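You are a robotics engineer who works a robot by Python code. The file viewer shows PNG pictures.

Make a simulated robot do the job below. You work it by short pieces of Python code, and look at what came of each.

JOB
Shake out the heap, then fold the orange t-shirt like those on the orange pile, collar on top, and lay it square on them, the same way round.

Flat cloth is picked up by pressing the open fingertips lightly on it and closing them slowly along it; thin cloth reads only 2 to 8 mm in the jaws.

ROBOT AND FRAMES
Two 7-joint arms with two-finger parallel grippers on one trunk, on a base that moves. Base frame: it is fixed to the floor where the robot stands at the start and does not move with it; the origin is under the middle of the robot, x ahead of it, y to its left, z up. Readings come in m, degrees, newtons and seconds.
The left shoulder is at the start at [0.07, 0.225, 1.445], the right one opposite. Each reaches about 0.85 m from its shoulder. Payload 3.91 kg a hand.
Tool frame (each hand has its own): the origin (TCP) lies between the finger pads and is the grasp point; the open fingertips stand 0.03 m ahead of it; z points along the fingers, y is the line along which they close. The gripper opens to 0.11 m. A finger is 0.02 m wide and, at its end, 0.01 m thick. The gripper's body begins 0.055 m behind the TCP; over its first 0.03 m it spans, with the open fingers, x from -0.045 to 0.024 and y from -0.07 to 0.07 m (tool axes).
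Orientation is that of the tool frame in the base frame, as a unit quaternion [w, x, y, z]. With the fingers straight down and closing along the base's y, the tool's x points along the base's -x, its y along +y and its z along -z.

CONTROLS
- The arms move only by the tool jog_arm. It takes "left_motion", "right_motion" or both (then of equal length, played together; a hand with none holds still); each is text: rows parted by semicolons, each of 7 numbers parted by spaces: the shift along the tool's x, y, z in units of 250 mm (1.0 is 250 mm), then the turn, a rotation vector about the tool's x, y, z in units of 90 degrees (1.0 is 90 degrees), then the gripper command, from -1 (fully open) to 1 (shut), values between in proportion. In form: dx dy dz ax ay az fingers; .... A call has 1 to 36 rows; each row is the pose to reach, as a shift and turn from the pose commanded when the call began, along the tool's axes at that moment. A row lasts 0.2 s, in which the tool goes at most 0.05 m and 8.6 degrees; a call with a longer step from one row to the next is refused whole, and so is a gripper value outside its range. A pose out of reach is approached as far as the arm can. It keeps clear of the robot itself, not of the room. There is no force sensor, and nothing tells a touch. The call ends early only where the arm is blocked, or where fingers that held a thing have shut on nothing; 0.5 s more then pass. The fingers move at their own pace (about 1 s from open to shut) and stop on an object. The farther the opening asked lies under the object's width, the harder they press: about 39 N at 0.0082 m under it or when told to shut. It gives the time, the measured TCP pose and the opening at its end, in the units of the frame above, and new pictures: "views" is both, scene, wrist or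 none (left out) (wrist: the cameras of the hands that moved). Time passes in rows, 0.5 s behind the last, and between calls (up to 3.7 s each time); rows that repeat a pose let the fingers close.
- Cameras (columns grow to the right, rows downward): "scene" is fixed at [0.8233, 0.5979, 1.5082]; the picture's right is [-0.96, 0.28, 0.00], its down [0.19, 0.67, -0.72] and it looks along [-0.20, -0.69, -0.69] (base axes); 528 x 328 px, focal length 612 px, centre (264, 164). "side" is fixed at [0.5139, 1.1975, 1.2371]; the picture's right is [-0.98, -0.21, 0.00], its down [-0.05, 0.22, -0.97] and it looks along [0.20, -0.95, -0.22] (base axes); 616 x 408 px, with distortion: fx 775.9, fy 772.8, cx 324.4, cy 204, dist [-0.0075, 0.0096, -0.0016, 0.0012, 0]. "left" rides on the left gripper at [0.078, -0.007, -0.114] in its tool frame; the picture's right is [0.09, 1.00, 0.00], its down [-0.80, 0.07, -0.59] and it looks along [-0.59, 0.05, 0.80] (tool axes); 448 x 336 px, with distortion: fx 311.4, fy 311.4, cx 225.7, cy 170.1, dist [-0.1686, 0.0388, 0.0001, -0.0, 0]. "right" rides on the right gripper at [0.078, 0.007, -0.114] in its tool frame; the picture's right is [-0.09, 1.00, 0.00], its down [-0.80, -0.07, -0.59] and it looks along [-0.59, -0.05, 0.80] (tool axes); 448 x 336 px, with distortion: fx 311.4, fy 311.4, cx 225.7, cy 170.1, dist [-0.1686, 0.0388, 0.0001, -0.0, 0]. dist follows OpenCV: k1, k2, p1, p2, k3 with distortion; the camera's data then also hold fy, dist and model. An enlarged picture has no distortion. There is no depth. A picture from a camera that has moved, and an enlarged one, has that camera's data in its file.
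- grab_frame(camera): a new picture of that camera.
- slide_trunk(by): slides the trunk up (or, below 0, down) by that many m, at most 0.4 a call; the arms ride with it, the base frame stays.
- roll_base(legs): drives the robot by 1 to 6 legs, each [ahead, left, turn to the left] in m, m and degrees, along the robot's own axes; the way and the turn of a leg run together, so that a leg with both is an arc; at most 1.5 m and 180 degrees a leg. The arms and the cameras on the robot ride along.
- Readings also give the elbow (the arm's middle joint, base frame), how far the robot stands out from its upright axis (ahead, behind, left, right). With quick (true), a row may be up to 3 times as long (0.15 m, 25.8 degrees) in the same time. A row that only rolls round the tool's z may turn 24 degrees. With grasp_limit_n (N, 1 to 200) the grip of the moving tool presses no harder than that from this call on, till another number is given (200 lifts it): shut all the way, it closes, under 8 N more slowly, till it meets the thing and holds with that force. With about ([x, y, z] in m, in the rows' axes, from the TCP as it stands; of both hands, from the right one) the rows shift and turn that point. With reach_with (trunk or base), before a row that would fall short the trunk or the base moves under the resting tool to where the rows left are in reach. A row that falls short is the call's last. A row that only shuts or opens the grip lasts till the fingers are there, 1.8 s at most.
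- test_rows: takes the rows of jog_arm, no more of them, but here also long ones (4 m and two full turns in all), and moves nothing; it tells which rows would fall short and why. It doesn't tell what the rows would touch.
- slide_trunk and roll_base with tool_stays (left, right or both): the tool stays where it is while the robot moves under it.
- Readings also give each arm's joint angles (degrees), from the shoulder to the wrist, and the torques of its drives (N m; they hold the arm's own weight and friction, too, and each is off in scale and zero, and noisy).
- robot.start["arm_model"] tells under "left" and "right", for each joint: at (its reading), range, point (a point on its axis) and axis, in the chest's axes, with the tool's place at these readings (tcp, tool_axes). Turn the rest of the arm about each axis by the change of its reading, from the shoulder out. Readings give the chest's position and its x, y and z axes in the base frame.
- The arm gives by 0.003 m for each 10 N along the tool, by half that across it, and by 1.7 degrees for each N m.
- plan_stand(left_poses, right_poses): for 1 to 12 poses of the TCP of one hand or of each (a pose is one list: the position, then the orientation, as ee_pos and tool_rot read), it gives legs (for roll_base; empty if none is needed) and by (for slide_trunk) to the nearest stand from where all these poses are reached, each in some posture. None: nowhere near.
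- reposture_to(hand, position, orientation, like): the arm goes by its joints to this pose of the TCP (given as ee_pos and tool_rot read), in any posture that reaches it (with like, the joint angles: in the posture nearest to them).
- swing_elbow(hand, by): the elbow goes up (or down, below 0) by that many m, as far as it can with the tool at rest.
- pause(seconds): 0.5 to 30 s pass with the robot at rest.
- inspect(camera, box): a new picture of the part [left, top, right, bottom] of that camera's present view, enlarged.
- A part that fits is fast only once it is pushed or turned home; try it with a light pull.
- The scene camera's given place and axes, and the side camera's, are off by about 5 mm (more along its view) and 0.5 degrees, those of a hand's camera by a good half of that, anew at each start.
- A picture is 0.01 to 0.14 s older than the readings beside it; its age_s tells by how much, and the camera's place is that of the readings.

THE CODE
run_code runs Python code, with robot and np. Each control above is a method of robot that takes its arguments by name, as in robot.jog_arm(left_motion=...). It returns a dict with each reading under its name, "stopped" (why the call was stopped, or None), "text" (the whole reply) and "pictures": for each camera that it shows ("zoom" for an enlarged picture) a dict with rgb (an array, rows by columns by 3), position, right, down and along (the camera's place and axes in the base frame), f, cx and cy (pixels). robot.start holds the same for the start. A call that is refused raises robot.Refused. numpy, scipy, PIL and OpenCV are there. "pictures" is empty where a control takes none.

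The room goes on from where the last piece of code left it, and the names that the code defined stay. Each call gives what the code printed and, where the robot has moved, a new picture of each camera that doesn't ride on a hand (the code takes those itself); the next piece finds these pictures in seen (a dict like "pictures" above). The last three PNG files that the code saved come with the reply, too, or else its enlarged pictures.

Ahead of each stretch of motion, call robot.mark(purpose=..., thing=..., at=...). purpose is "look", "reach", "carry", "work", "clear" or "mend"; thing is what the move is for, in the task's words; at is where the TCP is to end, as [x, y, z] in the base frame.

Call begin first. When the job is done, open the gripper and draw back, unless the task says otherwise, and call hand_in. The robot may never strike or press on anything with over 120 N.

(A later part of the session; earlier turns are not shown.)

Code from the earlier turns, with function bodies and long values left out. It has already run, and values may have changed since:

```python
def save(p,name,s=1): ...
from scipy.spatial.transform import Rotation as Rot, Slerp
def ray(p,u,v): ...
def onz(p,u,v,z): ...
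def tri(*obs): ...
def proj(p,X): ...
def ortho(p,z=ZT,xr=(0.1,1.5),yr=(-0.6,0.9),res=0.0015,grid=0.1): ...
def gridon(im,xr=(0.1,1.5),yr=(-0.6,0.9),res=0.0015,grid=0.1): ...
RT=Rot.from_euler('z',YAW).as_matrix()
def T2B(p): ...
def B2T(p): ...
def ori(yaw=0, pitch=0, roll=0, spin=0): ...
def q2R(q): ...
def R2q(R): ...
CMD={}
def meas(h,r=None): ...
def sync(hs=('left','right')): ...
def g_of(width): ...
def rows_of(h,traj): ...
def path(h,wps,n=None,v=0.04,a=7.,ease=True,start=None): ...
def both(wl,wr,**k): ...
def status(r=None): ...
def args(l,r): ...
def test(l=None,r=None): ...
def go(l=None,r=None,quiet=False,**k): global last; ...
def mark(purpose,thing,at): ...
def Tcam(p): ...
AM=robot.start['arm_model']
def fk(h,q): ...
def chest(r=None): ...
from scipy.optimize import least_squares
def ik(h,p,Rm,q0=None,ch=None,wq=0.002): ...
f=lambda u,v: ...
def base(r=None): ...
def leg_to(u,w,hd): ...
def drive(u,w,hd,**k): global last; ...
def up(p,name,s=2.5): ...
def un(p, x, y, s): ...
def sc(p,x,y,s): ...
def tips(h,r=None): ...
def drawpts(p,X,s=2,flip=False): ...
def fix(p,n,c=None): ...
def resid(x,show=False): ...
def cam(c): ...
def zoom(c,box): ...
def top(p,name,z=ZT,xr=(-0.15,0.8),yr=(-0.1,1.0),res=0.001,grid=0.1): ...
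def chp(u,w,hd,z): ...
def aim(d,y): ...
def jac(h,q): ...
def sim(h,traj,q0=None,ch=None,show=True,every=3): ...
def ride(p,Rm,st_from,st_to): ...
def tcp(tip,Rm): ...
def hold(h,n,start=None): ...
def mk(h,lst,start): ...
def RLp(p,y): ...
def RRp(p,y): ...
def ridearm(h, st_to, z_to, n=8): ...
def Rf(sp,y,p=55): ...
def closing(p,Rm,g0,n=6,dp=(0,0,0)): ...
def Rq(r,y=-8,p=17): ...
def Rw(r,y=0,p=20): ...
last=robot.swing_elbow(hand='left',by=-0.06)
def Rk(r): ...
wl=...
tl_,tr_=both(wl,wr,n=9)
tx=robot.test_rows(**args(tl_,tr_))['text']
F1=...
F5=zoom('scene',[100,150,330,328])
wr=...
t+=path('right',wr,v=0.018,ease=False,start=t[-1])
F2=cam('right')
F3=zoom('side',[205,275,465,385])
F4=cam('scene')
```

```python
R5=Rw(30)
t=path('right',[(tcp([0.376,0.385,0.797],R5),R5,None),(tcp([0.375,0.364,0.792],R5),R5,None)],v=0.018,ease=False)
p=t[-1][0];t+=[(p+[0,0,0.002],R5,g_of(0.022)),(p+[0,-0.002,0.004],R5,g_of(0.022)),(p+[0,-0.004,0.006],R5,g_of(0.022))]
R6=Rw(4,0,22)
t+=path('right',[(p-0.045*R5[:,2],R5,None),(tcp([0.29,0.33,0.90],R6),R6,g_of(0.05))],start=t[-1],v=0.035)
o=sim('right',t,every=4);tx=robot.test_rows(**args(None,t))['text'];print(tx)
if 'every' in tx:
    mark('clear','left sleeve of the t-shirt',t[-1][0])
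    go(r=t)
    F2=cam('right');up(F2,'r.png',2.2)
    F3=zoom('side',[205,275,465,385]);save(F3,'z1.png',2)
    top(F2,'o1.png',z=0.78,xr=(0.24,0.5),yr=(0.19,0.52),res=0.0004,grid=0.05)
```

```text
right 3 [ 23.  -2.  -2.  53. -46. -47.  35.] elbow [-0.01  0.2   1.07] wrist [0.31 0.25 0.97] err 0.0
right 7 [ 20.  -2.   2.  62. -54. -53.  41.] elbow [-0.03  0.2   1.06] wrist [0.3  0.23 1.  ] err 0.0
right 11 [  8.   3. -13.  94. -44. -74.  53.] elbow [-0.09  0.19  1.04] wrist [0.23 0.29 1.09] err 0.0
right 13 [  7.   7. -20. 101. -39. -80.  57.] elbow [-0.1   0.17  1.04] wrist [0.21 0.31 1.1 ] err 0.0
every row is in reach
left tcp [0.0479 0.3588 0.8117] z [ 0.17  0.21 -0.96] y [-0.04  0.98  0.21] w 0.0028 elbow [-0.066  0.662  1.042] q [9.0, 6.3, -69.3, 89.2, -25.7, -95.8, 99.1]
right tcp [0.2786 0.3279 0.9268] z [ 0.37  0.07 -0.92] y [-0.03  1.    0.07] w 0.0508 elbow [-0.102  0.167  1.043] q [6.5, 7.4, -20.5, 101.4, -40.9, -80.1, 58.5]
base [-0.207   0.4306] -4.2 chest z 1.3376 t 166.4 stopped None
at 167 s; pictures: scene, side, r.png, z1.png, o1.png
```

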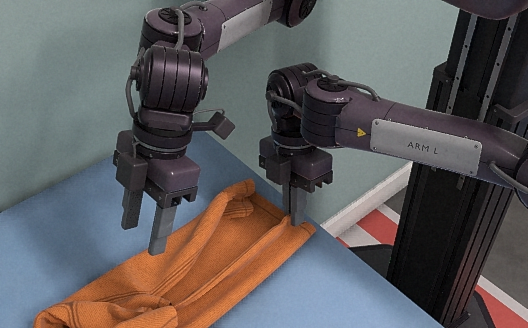

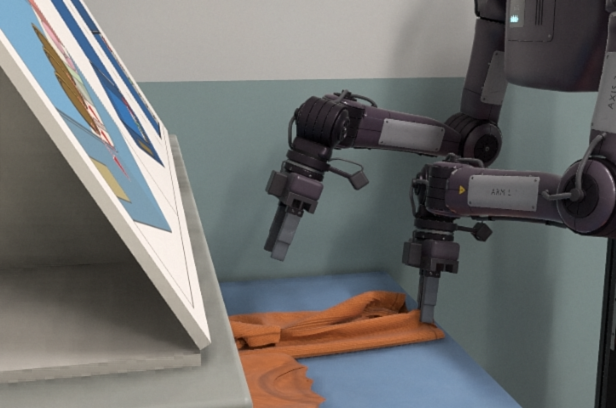

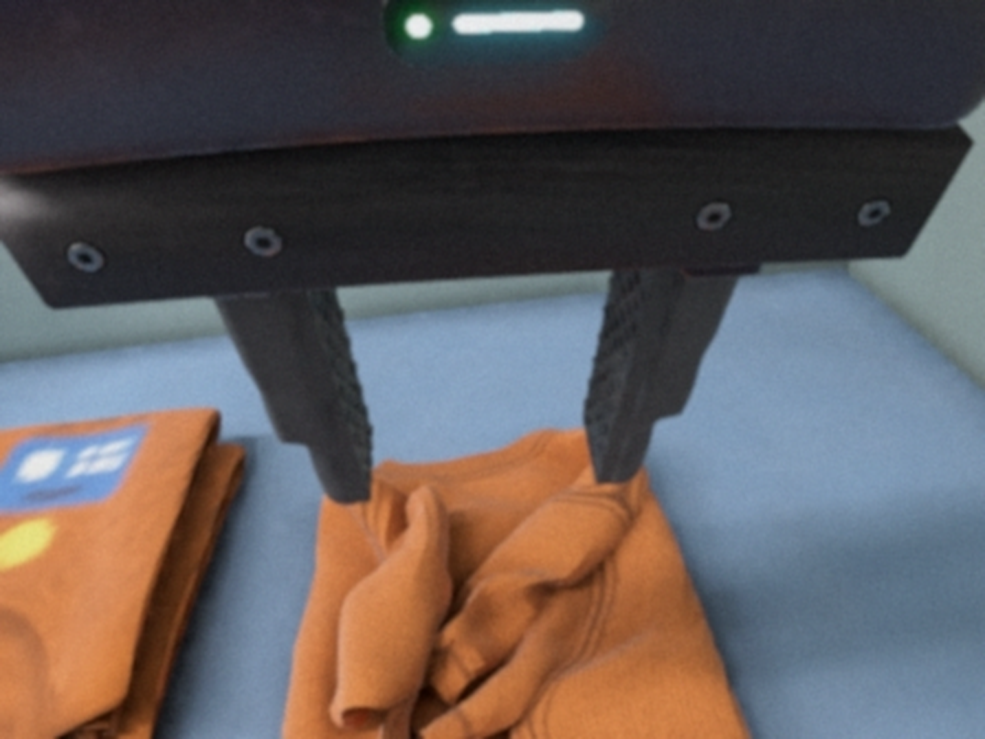

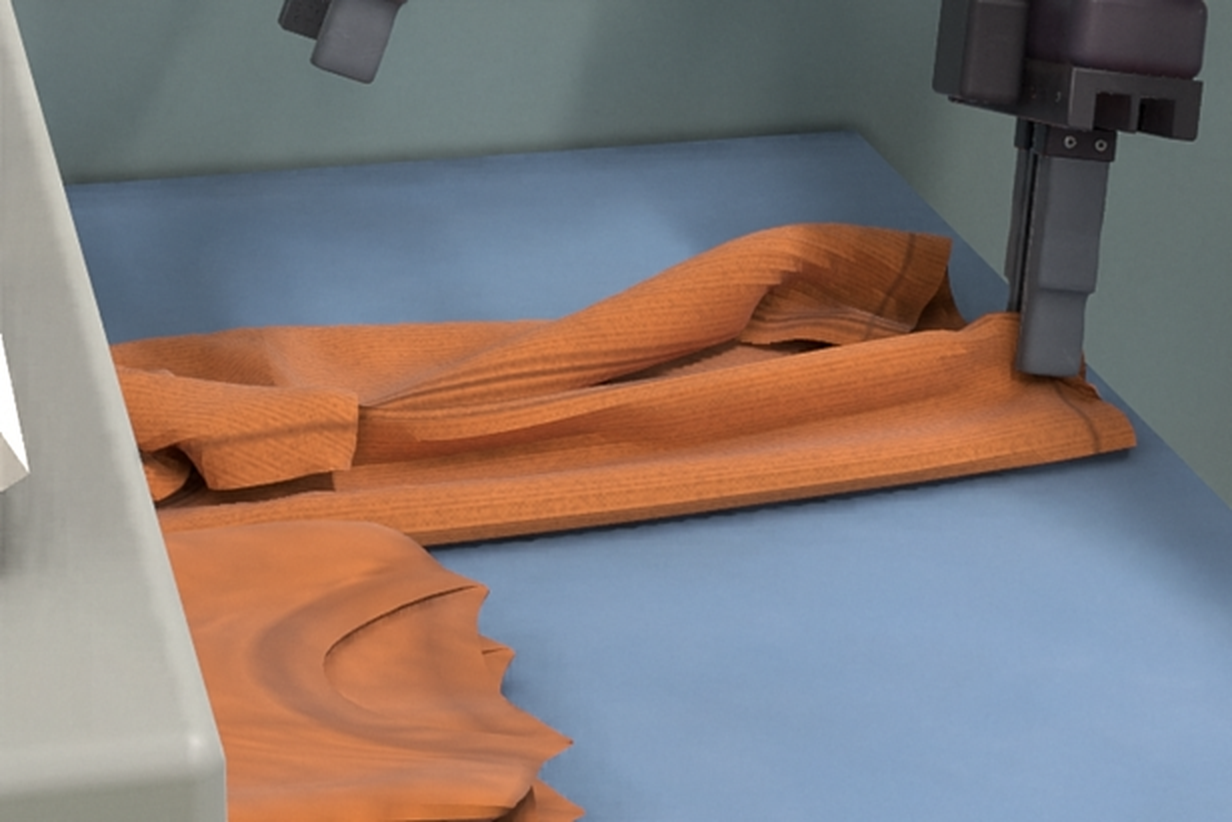

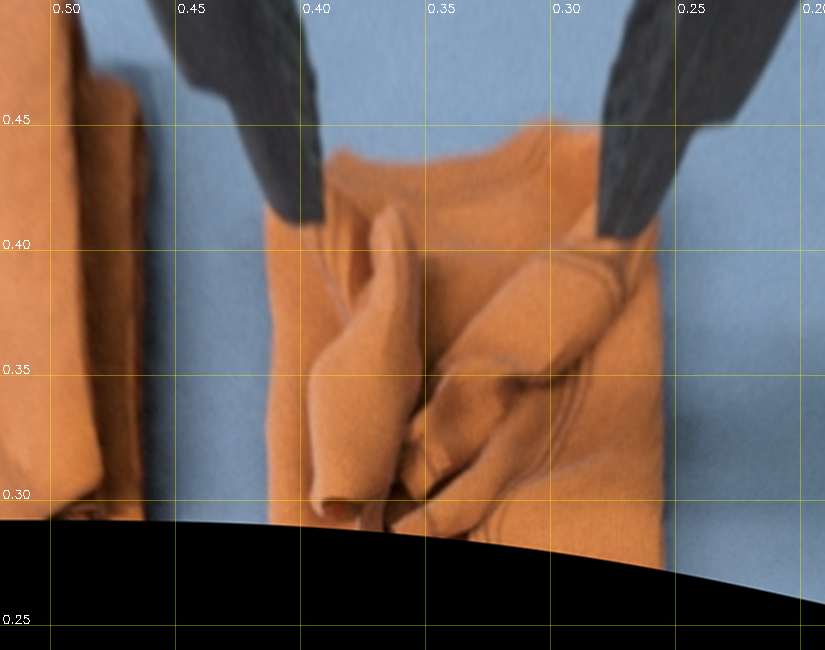

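```python
status()
import inspect as _i
S=cam('scene'); D=cam('side'); Rr=cam('right')
save(S,'s.png',2); save(D,'d.png',2); up(Rr,'r.png',2)
```

```text
left tcp [0.0479 0.3588 0.8117] z [ 0.17  0.21 -0.96] y [-0.04  0.98  0.21] w 0.0028 elbow [-0.066  0.662  1.042] q [9.0, 6.3, -69.3, 89.2, -25.7, -95.8, 99.1]
right tcp [0.2786 0.3279 0.9268] z [ 0.37  0.07 -0.92] y [-0.03  1.    0.07] w 0.0508 elbow [-0.102  0.167  1.043] q [6.5, 7.4, -20.5, 101.4, -40.9, -80.1, 58.5]
base [-0.207   0.4306] -4.2 chest z 1.3376 t 166.4 stopped None
at 169 s; pictures: s.png, d.png, r.png
```

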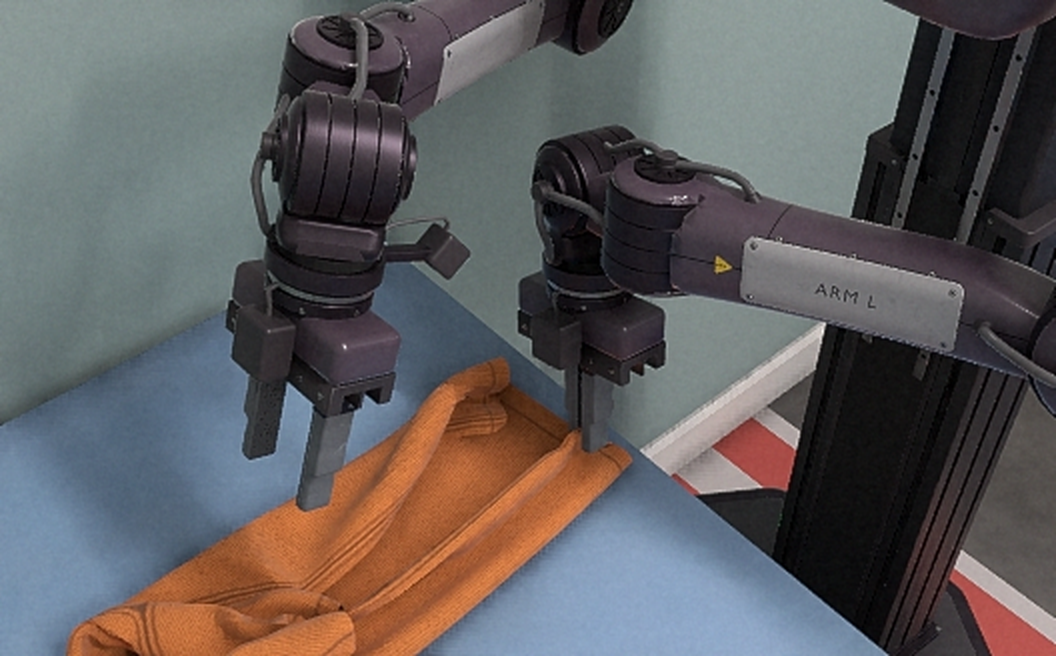

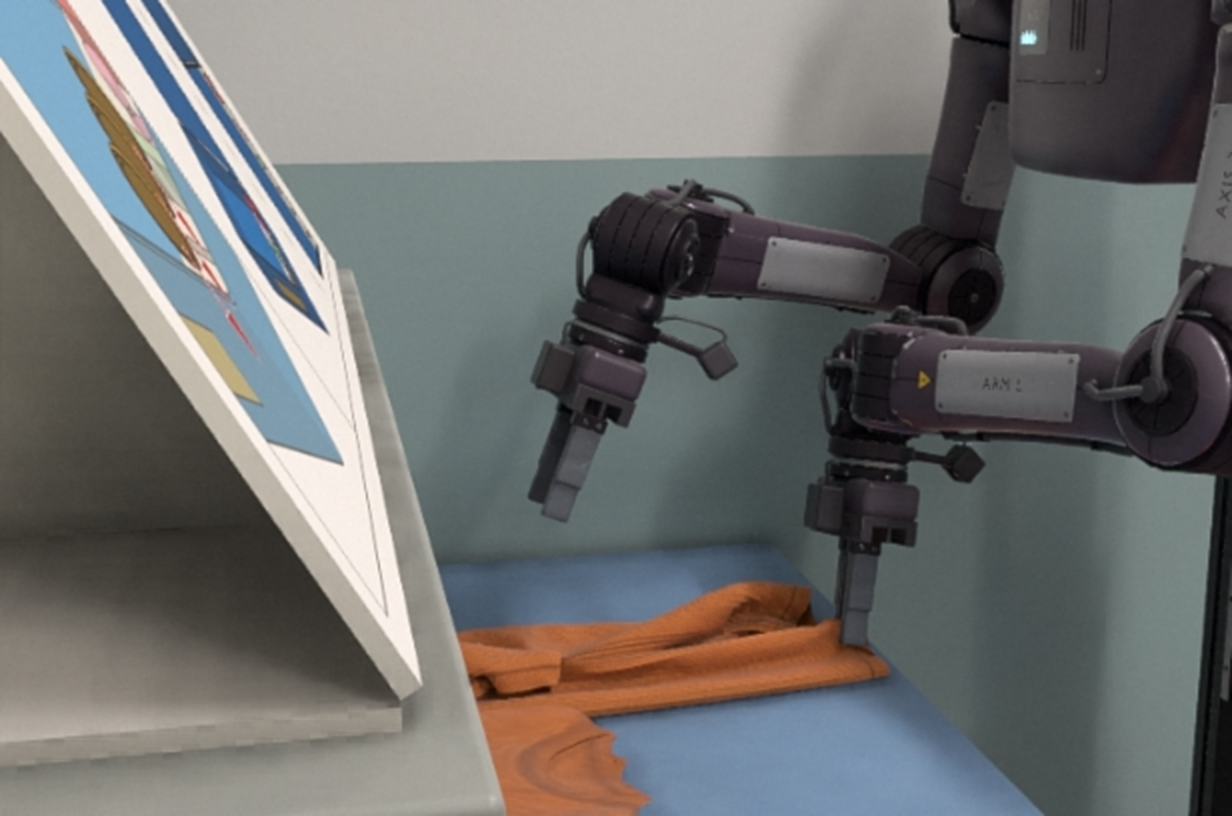

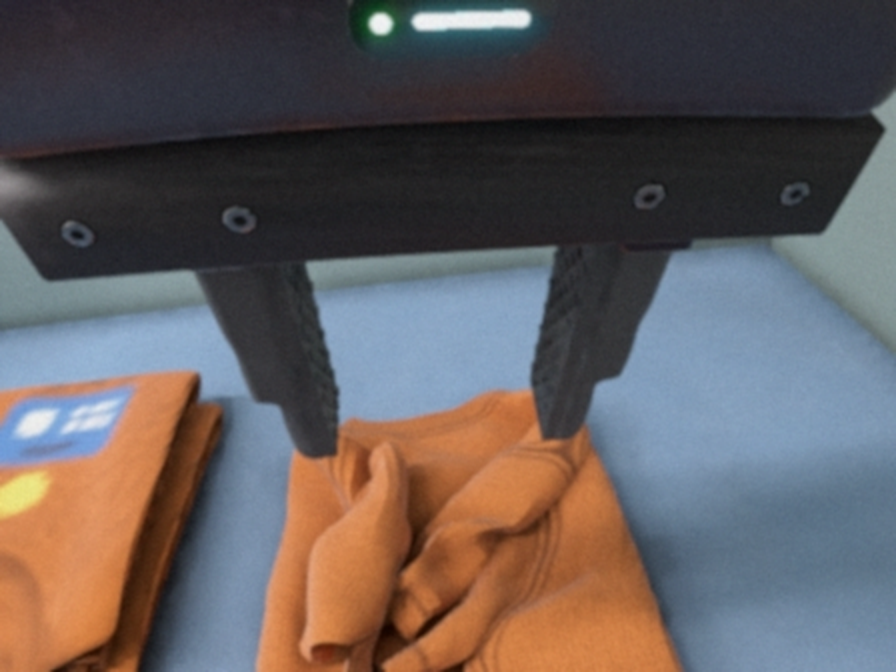

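```python
Z1=zoom('scene',[190,160,330,260]); save(Z1,'z1.png',2 if Z1['rgb'].shape[1]<600 else 1)
Z2=zoom('side',[320,275,460,355]); save(Z2,'z2.png',2 if Z2['rgb'].shape[1]<600 else 1)
L=cam('left'); up(L,'l.png',2)
print(Z1['rgb'].shape,Z2['rgb'].shape)
```

```text
(328, 528, 3) (411, 616, 3)
at 169 s; pictures: z1.png, z2.png, l.png
```

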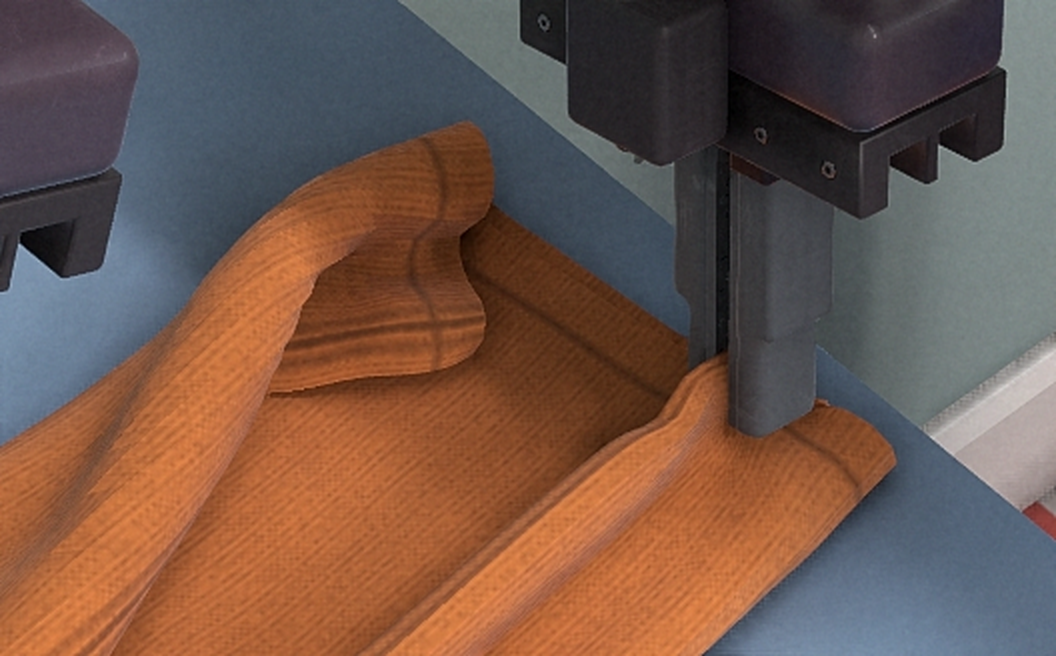

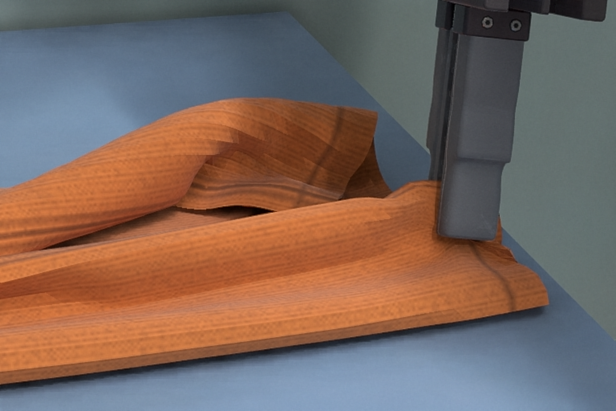

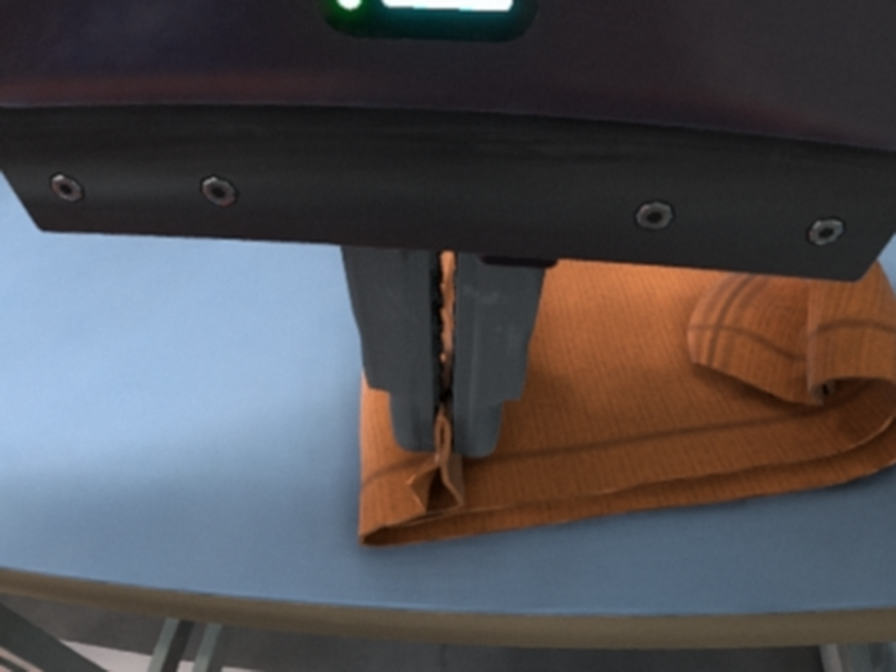

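```python
print('A top',tri(sc(Z1,470,122,2),un(L,868,378,2),(Z2,377,112)))
print('A top2',tri(sc(Z1,428,137,2),un(L,868,323,2),(Z2,340,109)))
print('B kink',tri(sc(Z1,443,212,2),un(L,808,330,2)))
print('Bedge',tri(sc(Z1,492,205,2),un(L,808,385,2)))
print('C',tri(sc(Z1,461,240,2),un(L,815,403,2)))
print('D',tri(sc(Z1,486,325,2),un(L,712,366,2)))
print('D stitch',tri(sc(Z1,438,370,2),un(L,688,328,2)))
print('hump',tri(sc(Z1,300,187,2),(Z2,228,99)))
print('seam kink',tri(sc(Z1,270,393,2),(Z2,182,207)))
print('left crease hem',tri(sc(Z1,896,462,2),un(L,362,545,2),(Z2,548,305)))
for x,y in ((500,525),(700,500),(850,480),(890,465)): print('hem bottom',onz(*un(L,x,y,2),0.763).round(3))
print('table edge',[onz(*un(L,x,y,2),0.762).round(3) for x,y in ((100,580),(450,608),(800,607))])
print(np.array(AM['right']['range']),np.array(AM['left']['range']))
```

```text
A top (array([0.0495, 0.2646, 0.7956]), [0.004, 0.0034, 0.0009])
A top2 (array([0.0631, 0.2618, 0.7978]), [0.0028, 0.0017, 0.0014])
B kink (array([0.0701, 0.2743, 0.7897]), [0.0, 0.0])
Bedge (array([0.0565, 0.277 , 0.7848]), [0.0001, 0.0001])
C (array([0.0619, 0.271 , 0.7712]), [0.0001, 0.0001])
D (array([0.0759, 0.2961, 0.7717]), [0.0009, 0.0009])
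D stitch (array([0.0934, 0.2993, 0.7704]), [0.0003, 0.0003])
hump (array([0.1033, 0.2559, 0.8033]), [0.0039, 0.0039])
seam kink (array([0.1293, 0.2769, 0.7677]), [0.0018, 0.0018])
left crease hem (array([0.026 , 0.3889, 0.7628]), [0.0006, 0.0014, 0.0009])
hem bottom [0.034 0.353 0.763]
hem bottom [0.04  0.303 0.763]
hem bottom [0.043 0.265 0.763]
hem bottom [0.047 0.254 0.763]
table edge [array([0.012, 0.466, 0.762]), array([0.012, 0.363, 0.762]), array([0.012, 0.285, 0.762])]
[[ -66.  170.]
 [ -23.  147.]
 [-147.  147.]
 [   2.  144.]
 [ -84.   84.]
 [-115.  115.]
 [-172.  172.]] [[ -66.  170.]
 [ -23.  147.]
 [-147.  147.]
 [   2.  144.]
 [ -84.   84.]
 [-115.  115.]
 [-172.  172.]]
at 169 s; pictures: none, as the robot has not moved
```

```python
Ra=ori(0,10,8,90)
tr=path('right',[(tcp((0.20,0.285,0.87),ori(0,16,6,45)),ori(0,16,6,45),None),(tcp((0.105,0.262,0.82),Ra),Ra,g_of(0.035))])
o=sim('right',tr)
print(len(tr))
Rl=ori(0,10,-15)
tl=path('left',[(tcp((0.053,0.366,0.783),Rl),Rl,None)])
o2=sim('left',tl)
print(CMD['left'][0],tips('left'))
for pit in (0,10,20):
  for rl in (5,15):
    R_=ori(0,pit,rl,90); o_=sim('right',path('right',[(tcp((0.36,0.275,0.765),R_),R_,None)],start=tr[-1]),q0=o[-1][0],show=False); print('R',pit,rl,o_[-1][0].round(0),o_[-1][1].round(2),round(o_[-1][3],3))
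    R_=ori(0,pit,-rl,-90); o_=sim('left',path('left',[(tcp((0.36,0.395,0.765),R_),R_,None)],start=tl[-1]),q0=o2[-1][0],show=False); print('L',pit,rl,o_[-1][0].round(0),o_[-1][1].round(2),round(o_[-1][3],3))
```

```text
right 2 [  3.   6. -15. 104. -52. -80.  50.] elbow [-0.12  0.17  1.04] wrist [0.19 0.29 1.1 ] err 0.0
right 5 [ -2.   6.  -9. 107. -66. -79.  40.] elbow [-0.14  0.17  1.04] wrist [0.16 0.27 1.09] err 0.0
right 8 [ -5.  10.  -8. 109. -76. -75.  31.] elbow [-0.16  0.15  1.04] wrist [0.13 0.26 1.08] err 0.0
right 11 [ -9.  20. -12. 112. -74. -67.  19.] elbow [-0.18  0.1   1.06] wrist [0.1  0.24 1.06] err 0.0
right 14 [-12.  30. -18. 114. -66. -61.   3.] elbow [-0.2   0.06  1.08] wrist [0.07 0.23 1.04] err 0.0
right 15 [-13.  31. -19. 114. -65. -60.   0.] elbow [-0.2   0.06  1.08] wrist [0.07 0.23 1.03] err 0.0
16
left 2 [  8.  14. -68.  97. -27. -84.  99.] elbow [-0.07  0.7   1.05] wrist [0.01 0.36 1.  ] err 0.0
left 5 [  8.  24. -69. 104. -25. -66.  99.] elbow [-0.07  0.75  1.06] wrist [0.02 0.42 0.99] err 0.0
left 6 [  8.  26. -69. 104. -24. -63.  99.] elbow [-0.07  0.76  1.06] wrist [0.02 0.42 0.99] err 0.0
[0.0479 0.3598 0.8119] [[0.0629 0.3638 0.7842]
 [0.0432 0.3637 0.7808]
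 [0.0632 0.354  0.7822]
 [0.0435 0.354  0.7787]
 [0.0628 0.3665 0.7848]
 [0.0431 0.3665 0.7814]
 [0.0624 0.3763 0.7869]
 [0.0427 0.3763 0.7835]]
R 0 5 [ 45.   3. -29.  27. -52. -55. -28.] [0.07 0.18 1.14] 0.0
L 0 5 [ 56. -13. -40.   4. -43. -44. -17.] [0.12 0.55 1.19] 0.0
R 0 15 [ 47.   5. -23.  21. -56. -47. -33.] [0.08 0.17 1.15] 0.0
L 0 15 [ 55.  -8. -50.  10. -54. -27.  -6.] [0.12 0.58 1.18] 0.0
R 10 5 [ 34.  10. -32.  50. -47. -53. -25.] [0.02 0.14 1.1 ] 0.0
L 10 5 [ 53.   0. -77.  36. -51. -30.  21.] [0.12 0.61 1.16] 0.0
R 10 15 [ 34.  11. -26.  46. -52. -44. -29.] [0.02 0.14 1.1 ] 0.0
L 10 15 [ 52.   8. -79.  44. -47. -19.  22.] [0.12 0.65 1.16] 0.0
R 20 5 [ 26.  16. -37.  63. -34. -49. -28.] [-0.02  0.12  1.08] 0.0
L 20 5 [ 52.   8. -86.  52. -41. -35.  28.] [0.12 0.65 1.15] 0.0
R 20 15 [ 25.  16. -29.  60. -42. -40. -32.] [-0.02  0.12  1.08] 0.0
L 20 15 [ 52.  14. -88.  58. -34. -24.  25.] [0.11 0.69 1.16] 0.0
at 169 s; pictures: none, as the robot has not moved
```

```python
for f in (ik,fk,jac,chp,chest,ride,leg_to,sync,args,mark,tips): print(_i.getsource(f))
for h in ('right',):
    print(np.array(AM[h]['at']).round(1)); print(np.array(AM[h]['point']).round(3)); print(np.array(AM[h]['axis']).round(2)); print(AM[h]['tcp'])
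a_,b_,pts=fk('right',np.zeros(7)); print(a_.round(3),b_.round(2),np.array(pts).round(3))
print(robot.start['text'][:2500])
```

```text
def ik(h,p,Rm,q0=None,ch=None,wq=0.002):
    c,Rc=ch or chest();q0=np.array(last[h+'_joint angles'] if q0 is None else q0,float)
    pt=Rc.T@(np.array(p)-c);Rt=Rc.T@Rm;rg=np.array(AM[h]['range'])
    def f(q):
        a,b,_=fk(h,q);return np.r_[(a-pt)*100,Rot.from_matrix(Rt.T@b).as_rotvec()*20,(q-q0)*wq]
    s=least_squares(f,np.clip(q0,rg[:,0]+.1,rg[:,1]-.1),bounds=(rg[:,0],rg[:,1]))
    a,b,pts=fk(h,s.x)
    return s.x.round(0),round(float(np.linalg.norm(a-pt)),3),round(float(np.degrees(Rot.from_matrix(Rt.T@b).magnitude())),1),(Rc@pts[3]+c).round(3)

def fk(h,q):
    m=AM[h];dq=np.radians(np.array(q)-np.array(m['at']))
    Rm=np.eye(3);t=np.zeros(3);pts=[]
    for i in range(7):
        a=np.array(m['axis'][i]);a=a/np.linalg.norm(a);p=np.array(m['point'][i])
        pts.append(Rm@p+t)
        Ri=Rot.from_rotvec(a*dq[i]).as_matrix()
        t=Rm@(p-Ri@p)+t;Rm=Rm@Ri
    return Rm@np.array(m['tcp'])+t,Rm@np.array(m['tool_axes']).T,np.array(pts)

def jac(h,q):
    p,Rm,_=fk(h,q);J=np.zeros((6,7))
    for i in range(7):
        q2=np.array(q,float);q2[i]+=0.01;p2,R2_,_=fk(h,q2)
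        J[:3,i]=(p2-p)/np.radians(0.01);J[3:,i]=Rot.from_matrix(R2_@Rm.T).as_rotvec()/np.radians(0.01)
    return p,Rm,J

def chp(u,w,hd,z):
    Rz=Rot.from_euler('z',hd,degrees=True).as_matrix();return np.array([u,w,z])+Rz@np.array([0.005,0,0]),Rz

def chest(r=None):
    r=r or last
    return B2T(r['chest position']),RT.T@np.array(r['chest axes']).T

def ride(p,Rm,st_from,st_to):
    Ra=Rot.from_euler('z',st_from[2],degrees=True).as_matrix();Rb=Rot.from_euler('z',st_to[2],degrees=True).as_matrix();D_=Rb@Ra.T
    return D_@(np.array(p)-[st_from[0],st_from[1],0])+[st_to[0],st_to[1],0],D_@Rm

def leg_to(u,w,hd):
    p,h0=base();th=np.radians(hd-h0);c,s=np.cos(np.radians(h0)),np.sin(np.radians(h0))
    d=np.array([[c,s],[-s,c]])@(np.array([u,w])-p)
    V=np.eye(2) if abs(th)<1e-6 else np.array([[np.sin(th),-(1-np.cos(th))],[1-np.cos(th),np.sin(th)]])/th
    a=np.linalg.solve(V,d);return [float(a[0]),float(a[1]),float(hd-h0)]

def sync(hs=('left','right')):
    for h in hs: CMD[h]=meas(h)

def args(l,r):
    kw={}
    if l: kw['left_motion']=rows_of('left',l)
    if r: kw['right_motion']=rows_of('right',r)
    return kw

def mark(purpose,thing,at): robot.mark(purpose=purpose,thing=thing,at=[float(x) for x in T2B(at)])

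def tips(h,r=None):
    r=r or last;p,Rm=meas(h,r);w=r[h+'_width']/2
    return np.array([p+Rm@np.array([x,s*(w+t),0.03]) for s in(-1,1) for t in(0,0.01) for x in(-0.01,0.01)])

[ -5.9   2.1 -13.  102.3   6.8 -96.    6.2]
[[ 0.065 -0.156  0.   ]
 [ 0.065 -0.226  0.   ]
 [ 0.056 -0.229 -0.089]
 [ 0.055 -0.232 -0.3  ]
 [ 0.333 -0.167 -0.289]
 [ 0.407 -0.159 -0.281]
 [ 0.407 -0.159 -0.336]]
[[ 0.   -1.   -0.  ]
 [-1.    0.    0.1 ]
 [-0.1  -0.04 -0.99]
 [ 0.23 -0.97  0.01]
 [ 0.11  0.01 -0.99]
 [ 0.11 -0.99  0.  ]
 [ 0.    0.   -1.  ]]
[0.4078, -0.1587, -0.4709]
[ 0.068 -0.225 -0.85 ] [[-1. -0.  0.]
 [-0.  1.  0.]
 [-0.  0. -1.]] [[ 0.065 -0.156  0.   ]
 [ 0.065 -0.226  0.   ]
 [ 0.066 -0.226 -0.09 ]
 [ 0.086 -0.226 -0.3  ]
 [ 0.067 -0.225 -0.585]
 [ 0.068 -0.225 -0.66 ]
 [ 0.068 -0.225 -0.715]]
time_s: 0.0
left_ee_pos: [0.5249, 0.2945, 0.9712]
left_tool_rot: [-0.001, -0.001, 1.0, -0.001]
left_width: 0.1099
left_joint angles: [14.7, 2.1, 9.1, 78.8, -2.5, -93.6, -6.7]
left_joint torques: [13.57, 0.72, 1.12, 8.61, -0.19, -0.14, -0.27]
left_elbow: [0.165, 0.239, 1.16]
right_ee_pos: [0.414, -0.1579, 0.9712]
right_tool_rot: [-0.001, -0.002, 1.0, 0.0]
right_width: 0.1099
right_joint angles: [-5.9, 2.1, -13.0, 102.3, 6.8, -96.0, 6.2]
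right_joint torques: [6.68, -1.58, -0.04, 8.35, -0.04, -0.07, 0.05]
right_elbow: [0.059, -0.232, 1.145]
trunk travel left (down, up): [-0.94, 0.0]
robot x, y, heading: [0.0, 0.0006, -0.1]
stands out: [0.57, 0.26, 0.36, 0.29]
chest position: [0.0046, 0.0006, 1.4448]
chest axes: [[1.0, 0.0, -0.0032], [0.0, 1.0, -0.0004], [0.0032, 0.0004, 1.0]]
at 169 s; pictures: none, as the robot has not moved
```

```python
def ik5(h,p,Rm,j5,q0,ch):
    c,Rc=ch;pt=Rc.T@(np.array(p)-c);Rt=Rc.T@Rm;rg=np.array(AM[h]['range']);idx=[0,1,2,3,5,6]
    def full(x): return np.insert(x,4,j5)
    def f(x):
        a,b,_=fk(h,full(x));return np.r_[(a-pt)*100,Rot.from_matrix(Rt.T@b).as_rotvec()*20]
    s=least_squares(f,np.clip(np.array(q0,float)[idx],rg[idx,0]+.1,rg[idx,1]-.1),bounds=(rg[idx,0],rg[idx,1]),max_nfev=40)
    q=full(s.x);a,b,pts=fk(h,q);return q,np.linalg.norm(s.fun),Rc@pts[3]+c
def scan(h,tip,Rm,ch,q0,j5s=range(-70,51,20)):
    print(h,np.round(tip,3))
    for j5 in j5s:
        q,e,el=ik5(h,tcp(tip,Rm),Rm,j5,q0,ch)
        if e<0.1: print('   ',q.round(0),'elbow',el.round(2))
ch0=chest()
qr=[0,8,-20,105,-40,-80,-30];ql=[20,6,-69,80,-26,-80,10]
scan('right',(0.11,0.262,0.80),ori(0,10,8,90),ch0,qr)
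scan('right',(0.045,0.27,0.768),ori(0,10,8,90),ch0,qr)
scan('right',(0.36,0.275,0.765),ori(0,15,8,90),ch0,qr)
scan('left',(0.36,0.395,0.765),ori(0,15,-10,-90),ch0,ql)
ch1=chp(-0.45,0.44,-4,1.30)
scan('right',(-0.005,0.275,0.79),ori(0,70,8,90),ch1,[0,8,-20,105,-40,-30,-30])
scan('left',(-0.005,0.395,0.79),ori(0,70,-10,-90),ch1,[10,6,-49,90,-26,-30,10])
```

```text
right [0.11  0.262 0.8  ]
    [-23.  13.  -6. 111. -50. -69. -34.] elbow [-0.25  0.14  1.06]
    [-28.   1.  -2. 113. -30. -73. -63.] elbow [-0.28  0.21  1.06]
    [-30.  -6.  -3. 114. -10. -75. -86.] elbow [-0.28  0.24  1.07]
    [ -30.  -11.   -4.  114.   10.  -75. -108.] elbow [-0.28  0.27  1.07]
    [ -29.  -18.   -4.  113.   30.  -73. -130.] elbow [-0.27  0.3   1.08]
right [0.045 0.27  0.768]
    [-29.  31. -22. 114. -30. -58. -30.] elbow [-0.27  0.06  1.1 ]
    [-41.   1.  -6. 115. -10. -64. -80.] elbow [-0.33  0.21  1.1 ]
    [ -42.  -19.   -1.  115.   10.  -64. -117.] elbow [-0.32  0.31  1.11]
right [0.36  0.275 0.765]
    [ 21.   5. -14.  60. -30. -59. -53.] elbow [-0.03  0.17  1.06]
    [ 17.  -5.  -4.  63. -10. -64. -81.] elbow [-0.05  0.22  1.06]
    [  17.  -13.    4.   63.   10.  -64. -106.] elbow [-0.04  0.26  1.06]
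    [  21.  -22.   16.   60.   30.  -59. -134.] elbow [-0.03  0.3   1.08]
left [0.36  0.395 0.765]
    [ 29.   2. -38.  53. -30. -53. -23.] elbow [0.04 0.64 1.08]
    [ 21.  -6. -23.  56. -10. -60. -53.] elbow [0.   0.6  1.07]
    [ 18. -15. -13.  56.  10. -60. -81.] elbow [-0.02  0.56  1.07]
right [-0.005  0.275  0.79 ]
    [ -28.  -22.   16.   94.  -30.   -1. -112.] elbow [-0.5   0.32  1.04]
    [-31.  -4.  -2.  95. -10.   4. -96.] elbow [-0.53  0.24  1.03]
    [-27.  14. -20.  95.  10.   4. -80.] elbow [-0.52  0.15  1.03]
    [-17.  29. -42.  94.  30.  -1. -64.] elbow [-0.47  0.08  1.04]
    [  5.  40. -75.  91.  50. -12. -47.] elbow [-0.38  0.03  1.06]
left [-0.005  0.395  0.79 ]
    [ -29.  -19.  -19.   85.   10.   12. -107.] elbow [-0.49  0.57  1.04]
    [-21.  -5. -36.  83.  30.   7. -90.] elbow [-0.46  0.63  1.02]
    [ -8.   7. -59.  80.  50.  -5. -72.] elbow [-0.39  0.68  1.  ]
at 169 s; pictures: none, as the robot has not moved
```

```python
p0,R0l=CMD['left']
RL=ori(0,10,-12,-90);RR=ori(0,10,10,90)
rel=[(p0,R0l,g_of(0.014)),(p0+[0,0,0.004],R0l,g_of(0.025))]
tl=rel+path('left',[(p0+[0.005,0.003,0.035],ori(0,10,8,-8),g_of(0.03)),(tcp((0.10,0.39,0.83),ori(0,10,-4,-55)),ori(0,10,-4,-55),g_of(0.05)),(tcp((0.125,0.395,0.825),RL),RL,g_of(0.06))],start=rel[-1],a=8)
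ol=sim('left',tl)
print(robot.test_rows(**args(tl,None))['text'])
qR,e,el=ik5('right',tcp((0.112,0.262,0.825),RR),RR,-25,qr,ch0);print(qR.round(1),e,el)
q0=np.array(last['right_joint angles'])
for s in np.linspace(0,1,6):
    a_,b_,pts=fk('right',q0+(qR-q0)*s);print((ch0[1]@a_+ch0[0]).round(3),(ch0[1]@pts[3]+ch0[0]).round(2),(ch0[1]@pts[5]+ch0[0]).round(2))
st=(tcp((0.112,0.262,0.825),RR),RR,g_of(0.035))
tr=path('right',[(tcp((0.112,0.24,0.766),RR),None,None),(tcp((0.048,0.27,0.766),RR),None,None)],start=st)
o=sim('right',tr,q0=qR,every=1)
```

```text
left 2 [  8.   7. -67.  93. -28. -97.  96.] elbow [-0.07  0.67  1.04] wrist [0.02 0.33 1.01] err 0.0
left 5 [  5.  10. -59. 101. -38. -95.  81.] elbow [-0.09  0.68  1.04] wrist [0.03 0.35 1.04] err 0.0
left 8 [  3.  12. -52. 104. -49. -89.  65.] elbow [-0.09  0.7   1.04] wrist [0.05 0.39 1.05] err 0.0
left 11 [  4.  14. -48. 104. -60. -81.  52.] elbow [-0.08  0.71  1.05] wrist [0.07 0.41 1.05] err 0.0
left 14 [ 13.  21. -54. 104. -62. -68.  40.] elbow [-0.04  0.74  1.06] wrist [0.08 0.43 1.04] err 0.0
left 16 [ 16.  24. -57. 103. -60. -63.  33.] elbow [-0.03  0.75  1.07] wrist [0.09 0.44 1.04] err 0.0
every row is in reach
[-29.5 -10.2   3.4 117.6 -25.  -78.7 -78.5] 2.307681029461188e-13 [-0.2771  0.2621  1.0705]
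[0.275 0.328 0.928] [-0.1   0.17  1.04] [0.2  0.31 1.1 ]
[0.249 0.327 0.915] [-0.14  0.19  1.04] [0.18 0.3  1.09]
[0.22  0.318 0.901] [-0.17  0.2   1.04] [0.16 0.29 1.08]
[0.188 0.302 0.886] [-0.21  0.22  1.04] [0.14 0.27 1.07]
[0.151 0.282 0.87 ] [-0.24  0.24  1.05] [0.11 0.25 1.05]
[0.107 0.257 0.854] [-0.28  0.26  1.07] [0.07 0.22 1.04]
right 0 [-29. -10.   5. 115. -25. -76. -80.] elbow [-0.27  0.26  1.07] wrist [0.07 0.22 1.02] err 0.0
right 1 [-28.  -9.   7. 109. -25. -72. -81.] elbow [-0.27  0.25  1.07] wrist [0.07 0.21 0.99] err 0.0
right 2 [-27.  -8.   7. 107. -25. -70. -81.] elbow [-0.27  0.25  1.06] wrist [0.07 0.2  0.98] err 0.0
right 3 [-31.  -7.   5. 109. -24. -69. -80.] elbow [-0.29  0.25  1.07] wrist [0.06 0.21 0.98] err 0.0
right 4 [-37.  -5.   1. 112. -20. -66. -80.] elbow [-0.31  0.24  1.09] wrist [0.03 0.22 0.98] err 0.0
right 5 [-40.  -3.  -2. 114. -17. -64. -79.] elbow [-0.33  0.23  1.09] wrist [0.01 0.23 0.98] err 0.0
at 169 s; pictures: scene, side
```

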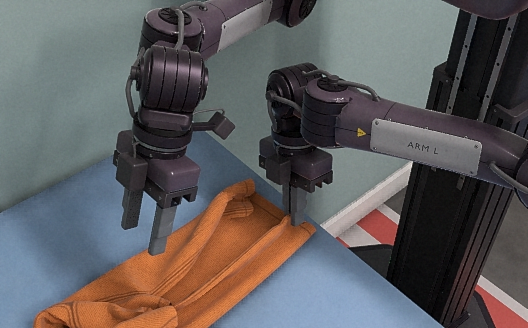

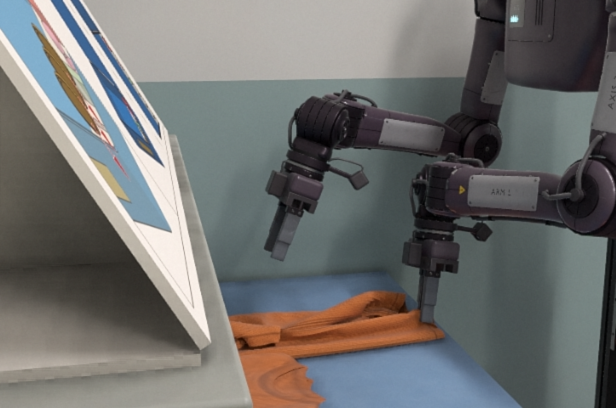

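```python
tl=rel+path('left',[(p0+[0.004,0.008,0.03],ori(0,10,3,-6),g_of(0.03)),(tcp((0.10,0.39,0.825),ori(0,10,-8,-50)),ori(0,10,-8,-50),g_of(0.05)),(tcp((0.125,0.40,0.82),RL),RL,g_of(0.06))],start=rel[-1],a=8)
ol=sim('left',tl)
mark('reach','left flap of the t-shirt, to smooth it',tl[-1][0])
go(l=tl)
S=cam('scene');save(S,'s.png',2);L=cam('left');save(L,'l.png',2)
Z1=zoom('scene',[150,160,330,328]);save(Z1,'z1.png',2)
```

```text
left 2 [  8.   8. -67.  93. -27. -95.  97.] elbow [-0.07  0.67  1.04] wrist [0.02 0.33 1.01] err 0.0
left 5 [  4.  14. -60. 103. -37. -88.  84.] elbow [-0.09  0.71  1.04] wrist [0.03 0.38 1.03] err 0.0
left 8 [  4.  17. -53. 105. -50. -81.  70.] elbow [-0.08  0.72  1.05] wrist [0.05 0.41 1.04] err 0.0
left 11 [  9.  20. -52. 104. -59. -72.  58.] elbow [-0.06  0.73  1.06] wrist [0.07 0.43 1.04] err 0.0
left 14 [ 17.  24. -59. 104. -60. -63.  43.] elbow [-0.02  0.75  1.07] wrist [0.08 0.44 1.03] err 0.0
left 16 [ 20.  26. -62. 103. -58. -60.  36.] elbow [-0.01  0.76  1.08] wrist [0.09 0.45 1.03] err 0.0
left tcp [0.1197 0.4054 0.8489] z [ 0.17 -0.21 -0.96] y [0.99 0.   0.17] w 0.0607 elbow [-0.006  0.76   1.082] q [20.8, 26.2, -63.1, 104.0, -58.4, -60.2, 37.6]
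right tcp [0.2785 0.3283 0.9268] z [ 0.37  0.07 -0.92] y [-0.03  1.    0.07] w 0.0508 elbow [-0.103  0.167  1.044] q [6.5, 7.4, -20.5, 101.5, -40.9, -80.1, 58.5]
base [-0.207   0.4306] -4.2 chest z 1.3377 t 173.3 stopped None
at 173 s; pictures: scene, side, s.png, l.png, z1.png
```

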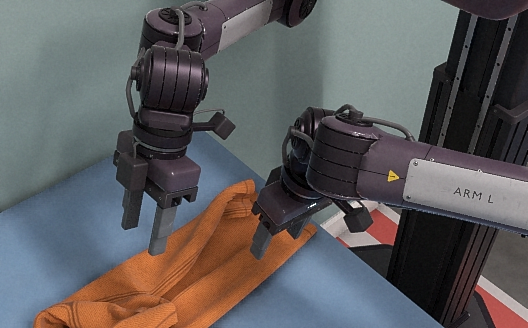

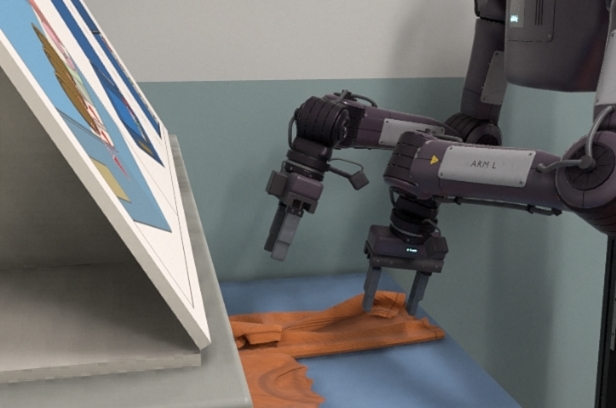

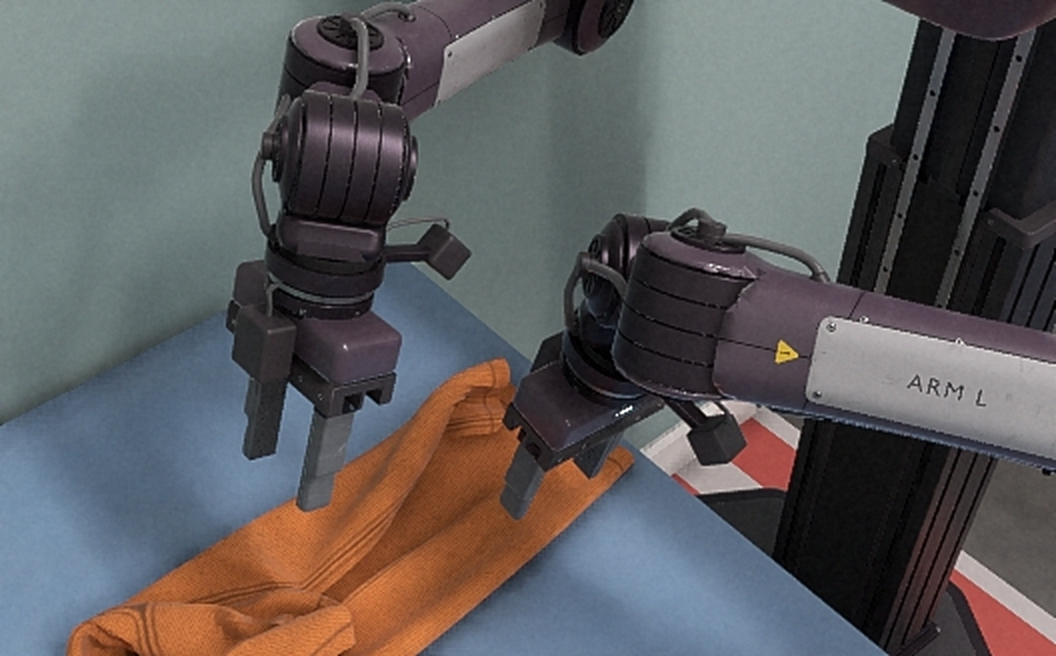

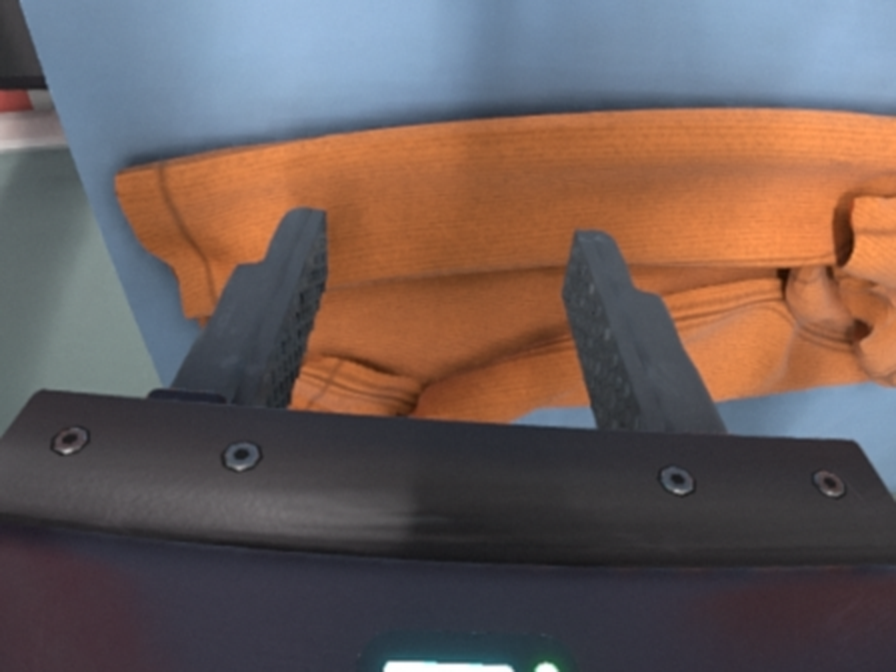

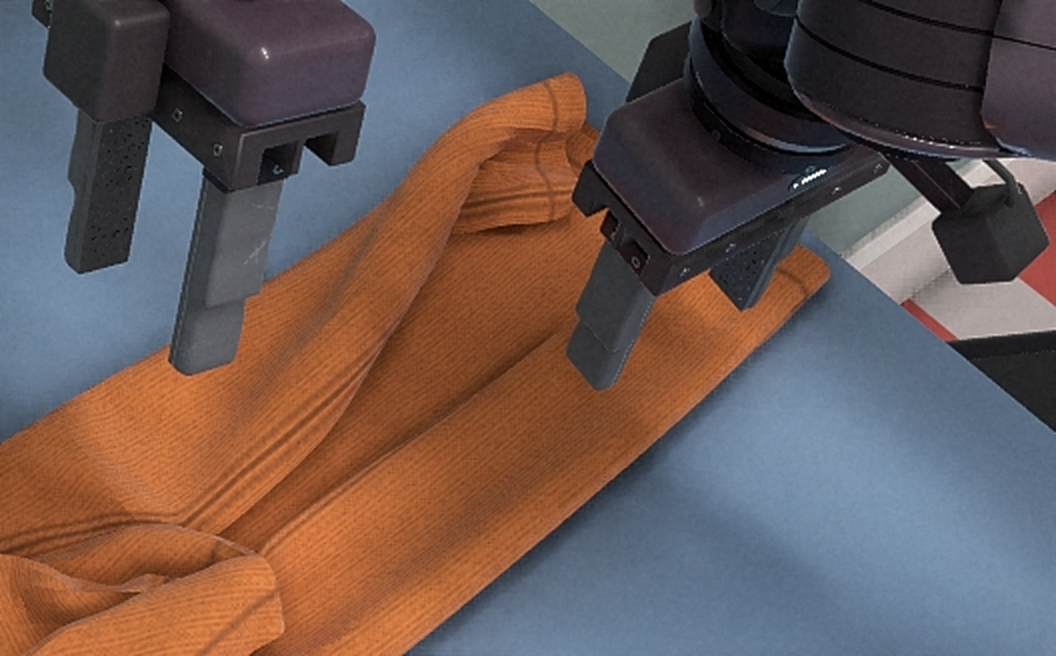

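```python
RR=ori(0,3,9,90);RL=ori(0,1,-10,-90)
pR=tcp((0.11,0.264,0.83),RR)
for j5 in (-45,-35,-25):
    qR,e,el=ik5('right',pR,RR,j5,qr,chest());print(qR.round(1),e,el.round(2))
qR,e,el=ik5('right',pR,RR,-35,qr,chest())
st=(pR,RR,g_of(0.05))
tr=path('right',[(tcp((0.11,0.24,0.766),RR),None,None),(tcp((0.045,0.27,0.766),RR),None,None)],start=st)
o=sim('right',tr,q0=qR,every=2)
tl=path('left',[(tcp((0.11,0.38,0.766),RL),RL,None),(tcp((0.06,0.41,0.766),RL),None,None)])
o=sim('left',tl,every=2)
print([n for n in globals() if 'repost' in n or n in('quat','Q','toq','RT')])
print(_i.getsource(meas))
```

```text
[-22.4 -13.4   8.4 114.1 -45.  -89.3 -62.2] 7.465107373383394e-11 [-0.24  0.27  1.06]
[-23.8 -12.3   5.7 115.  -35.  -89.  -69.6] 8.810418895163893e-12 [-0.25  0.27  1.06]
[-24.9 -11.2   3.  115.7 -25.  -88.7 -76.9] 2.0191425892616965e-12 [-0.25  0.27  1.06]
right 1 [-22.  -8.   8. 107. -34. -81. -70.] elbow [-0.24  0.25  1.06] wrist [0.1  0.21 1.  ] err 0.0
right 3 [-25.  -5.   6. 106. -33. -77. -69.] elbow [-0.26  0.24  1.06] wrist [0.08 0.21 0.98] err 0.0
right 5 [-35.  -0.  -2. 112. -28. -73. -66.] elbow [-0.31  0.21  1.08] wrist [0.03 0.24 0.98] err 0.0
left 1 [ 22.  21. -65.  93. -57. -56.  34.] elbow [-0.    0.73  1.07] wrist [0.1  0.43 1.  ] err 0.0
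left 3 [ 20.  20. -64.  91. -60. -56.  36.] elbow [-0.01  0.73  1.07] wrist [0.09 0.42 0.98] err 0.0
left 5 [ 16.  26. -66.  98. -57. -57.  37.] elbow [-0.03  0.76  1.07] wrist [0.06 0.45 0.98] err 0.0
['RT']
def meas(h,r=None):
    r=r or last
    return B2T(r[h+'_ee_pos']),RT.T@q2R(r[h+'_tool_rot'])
at 173 s; pictures: none, as the robot has not moved
```

```python
def R2q(Rm):
    x,y,z,w=Rot.from_matrix(RT@Rm).as_quat();return [float(w),float(x),float(y),float(z)]
def repost(h,p,Rm,like):
    global last
    last=robot.reposture_to(hand=h,position=[float(x) for x in T2B(p)],orientation=R2q(Rm),like=[float(x) for x in like]);CMD[h]=(np.array(p),Rm);status()
    if last['stopped']: print(last['text']);sync([h])
RR=ori(0,6,11,90);pR=tcp((0.11,0.264,0.825),RR)
qR,e,el=ik5('right',pR,RR,-38,qr,chest());print(qR.round(1),e,el.round(2))
assert np.allclose(RT.T@q2R(R2q(RR)),RR,atol=1e-6)
mark('reach','right flap of the t-shirt, to smooth it',pR)
repost('right',pR,RR,qR)
Rr=cam('right');save(Rr,'r.png',2);D=cam('side');save(D,'d.png',2)
```

```text
[-25.4 -14.    8.6 115.3 -38.  -84.3 -70.7] 3.8246093551805266e-14 [-0.25  0.28  1.07]
Traceback (most recent call last):
  File "code96", line 11, in <module>
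    repost('right',pR,RR,qR)
    ~~~~~~^^^^^^^^^^^^^^^^^^
  File "code96", line 5, in repost
    last=robot.reposture_to(hand=h,position=[float(x) for x in T2B(p)],orientation=R2q(Rm),like=[float(x) for x in like]);CMD[h]=(np.array(p),Rm);status()
Refused: it found no way there; nothing moved
at 173 s; pictures: scene, side
```

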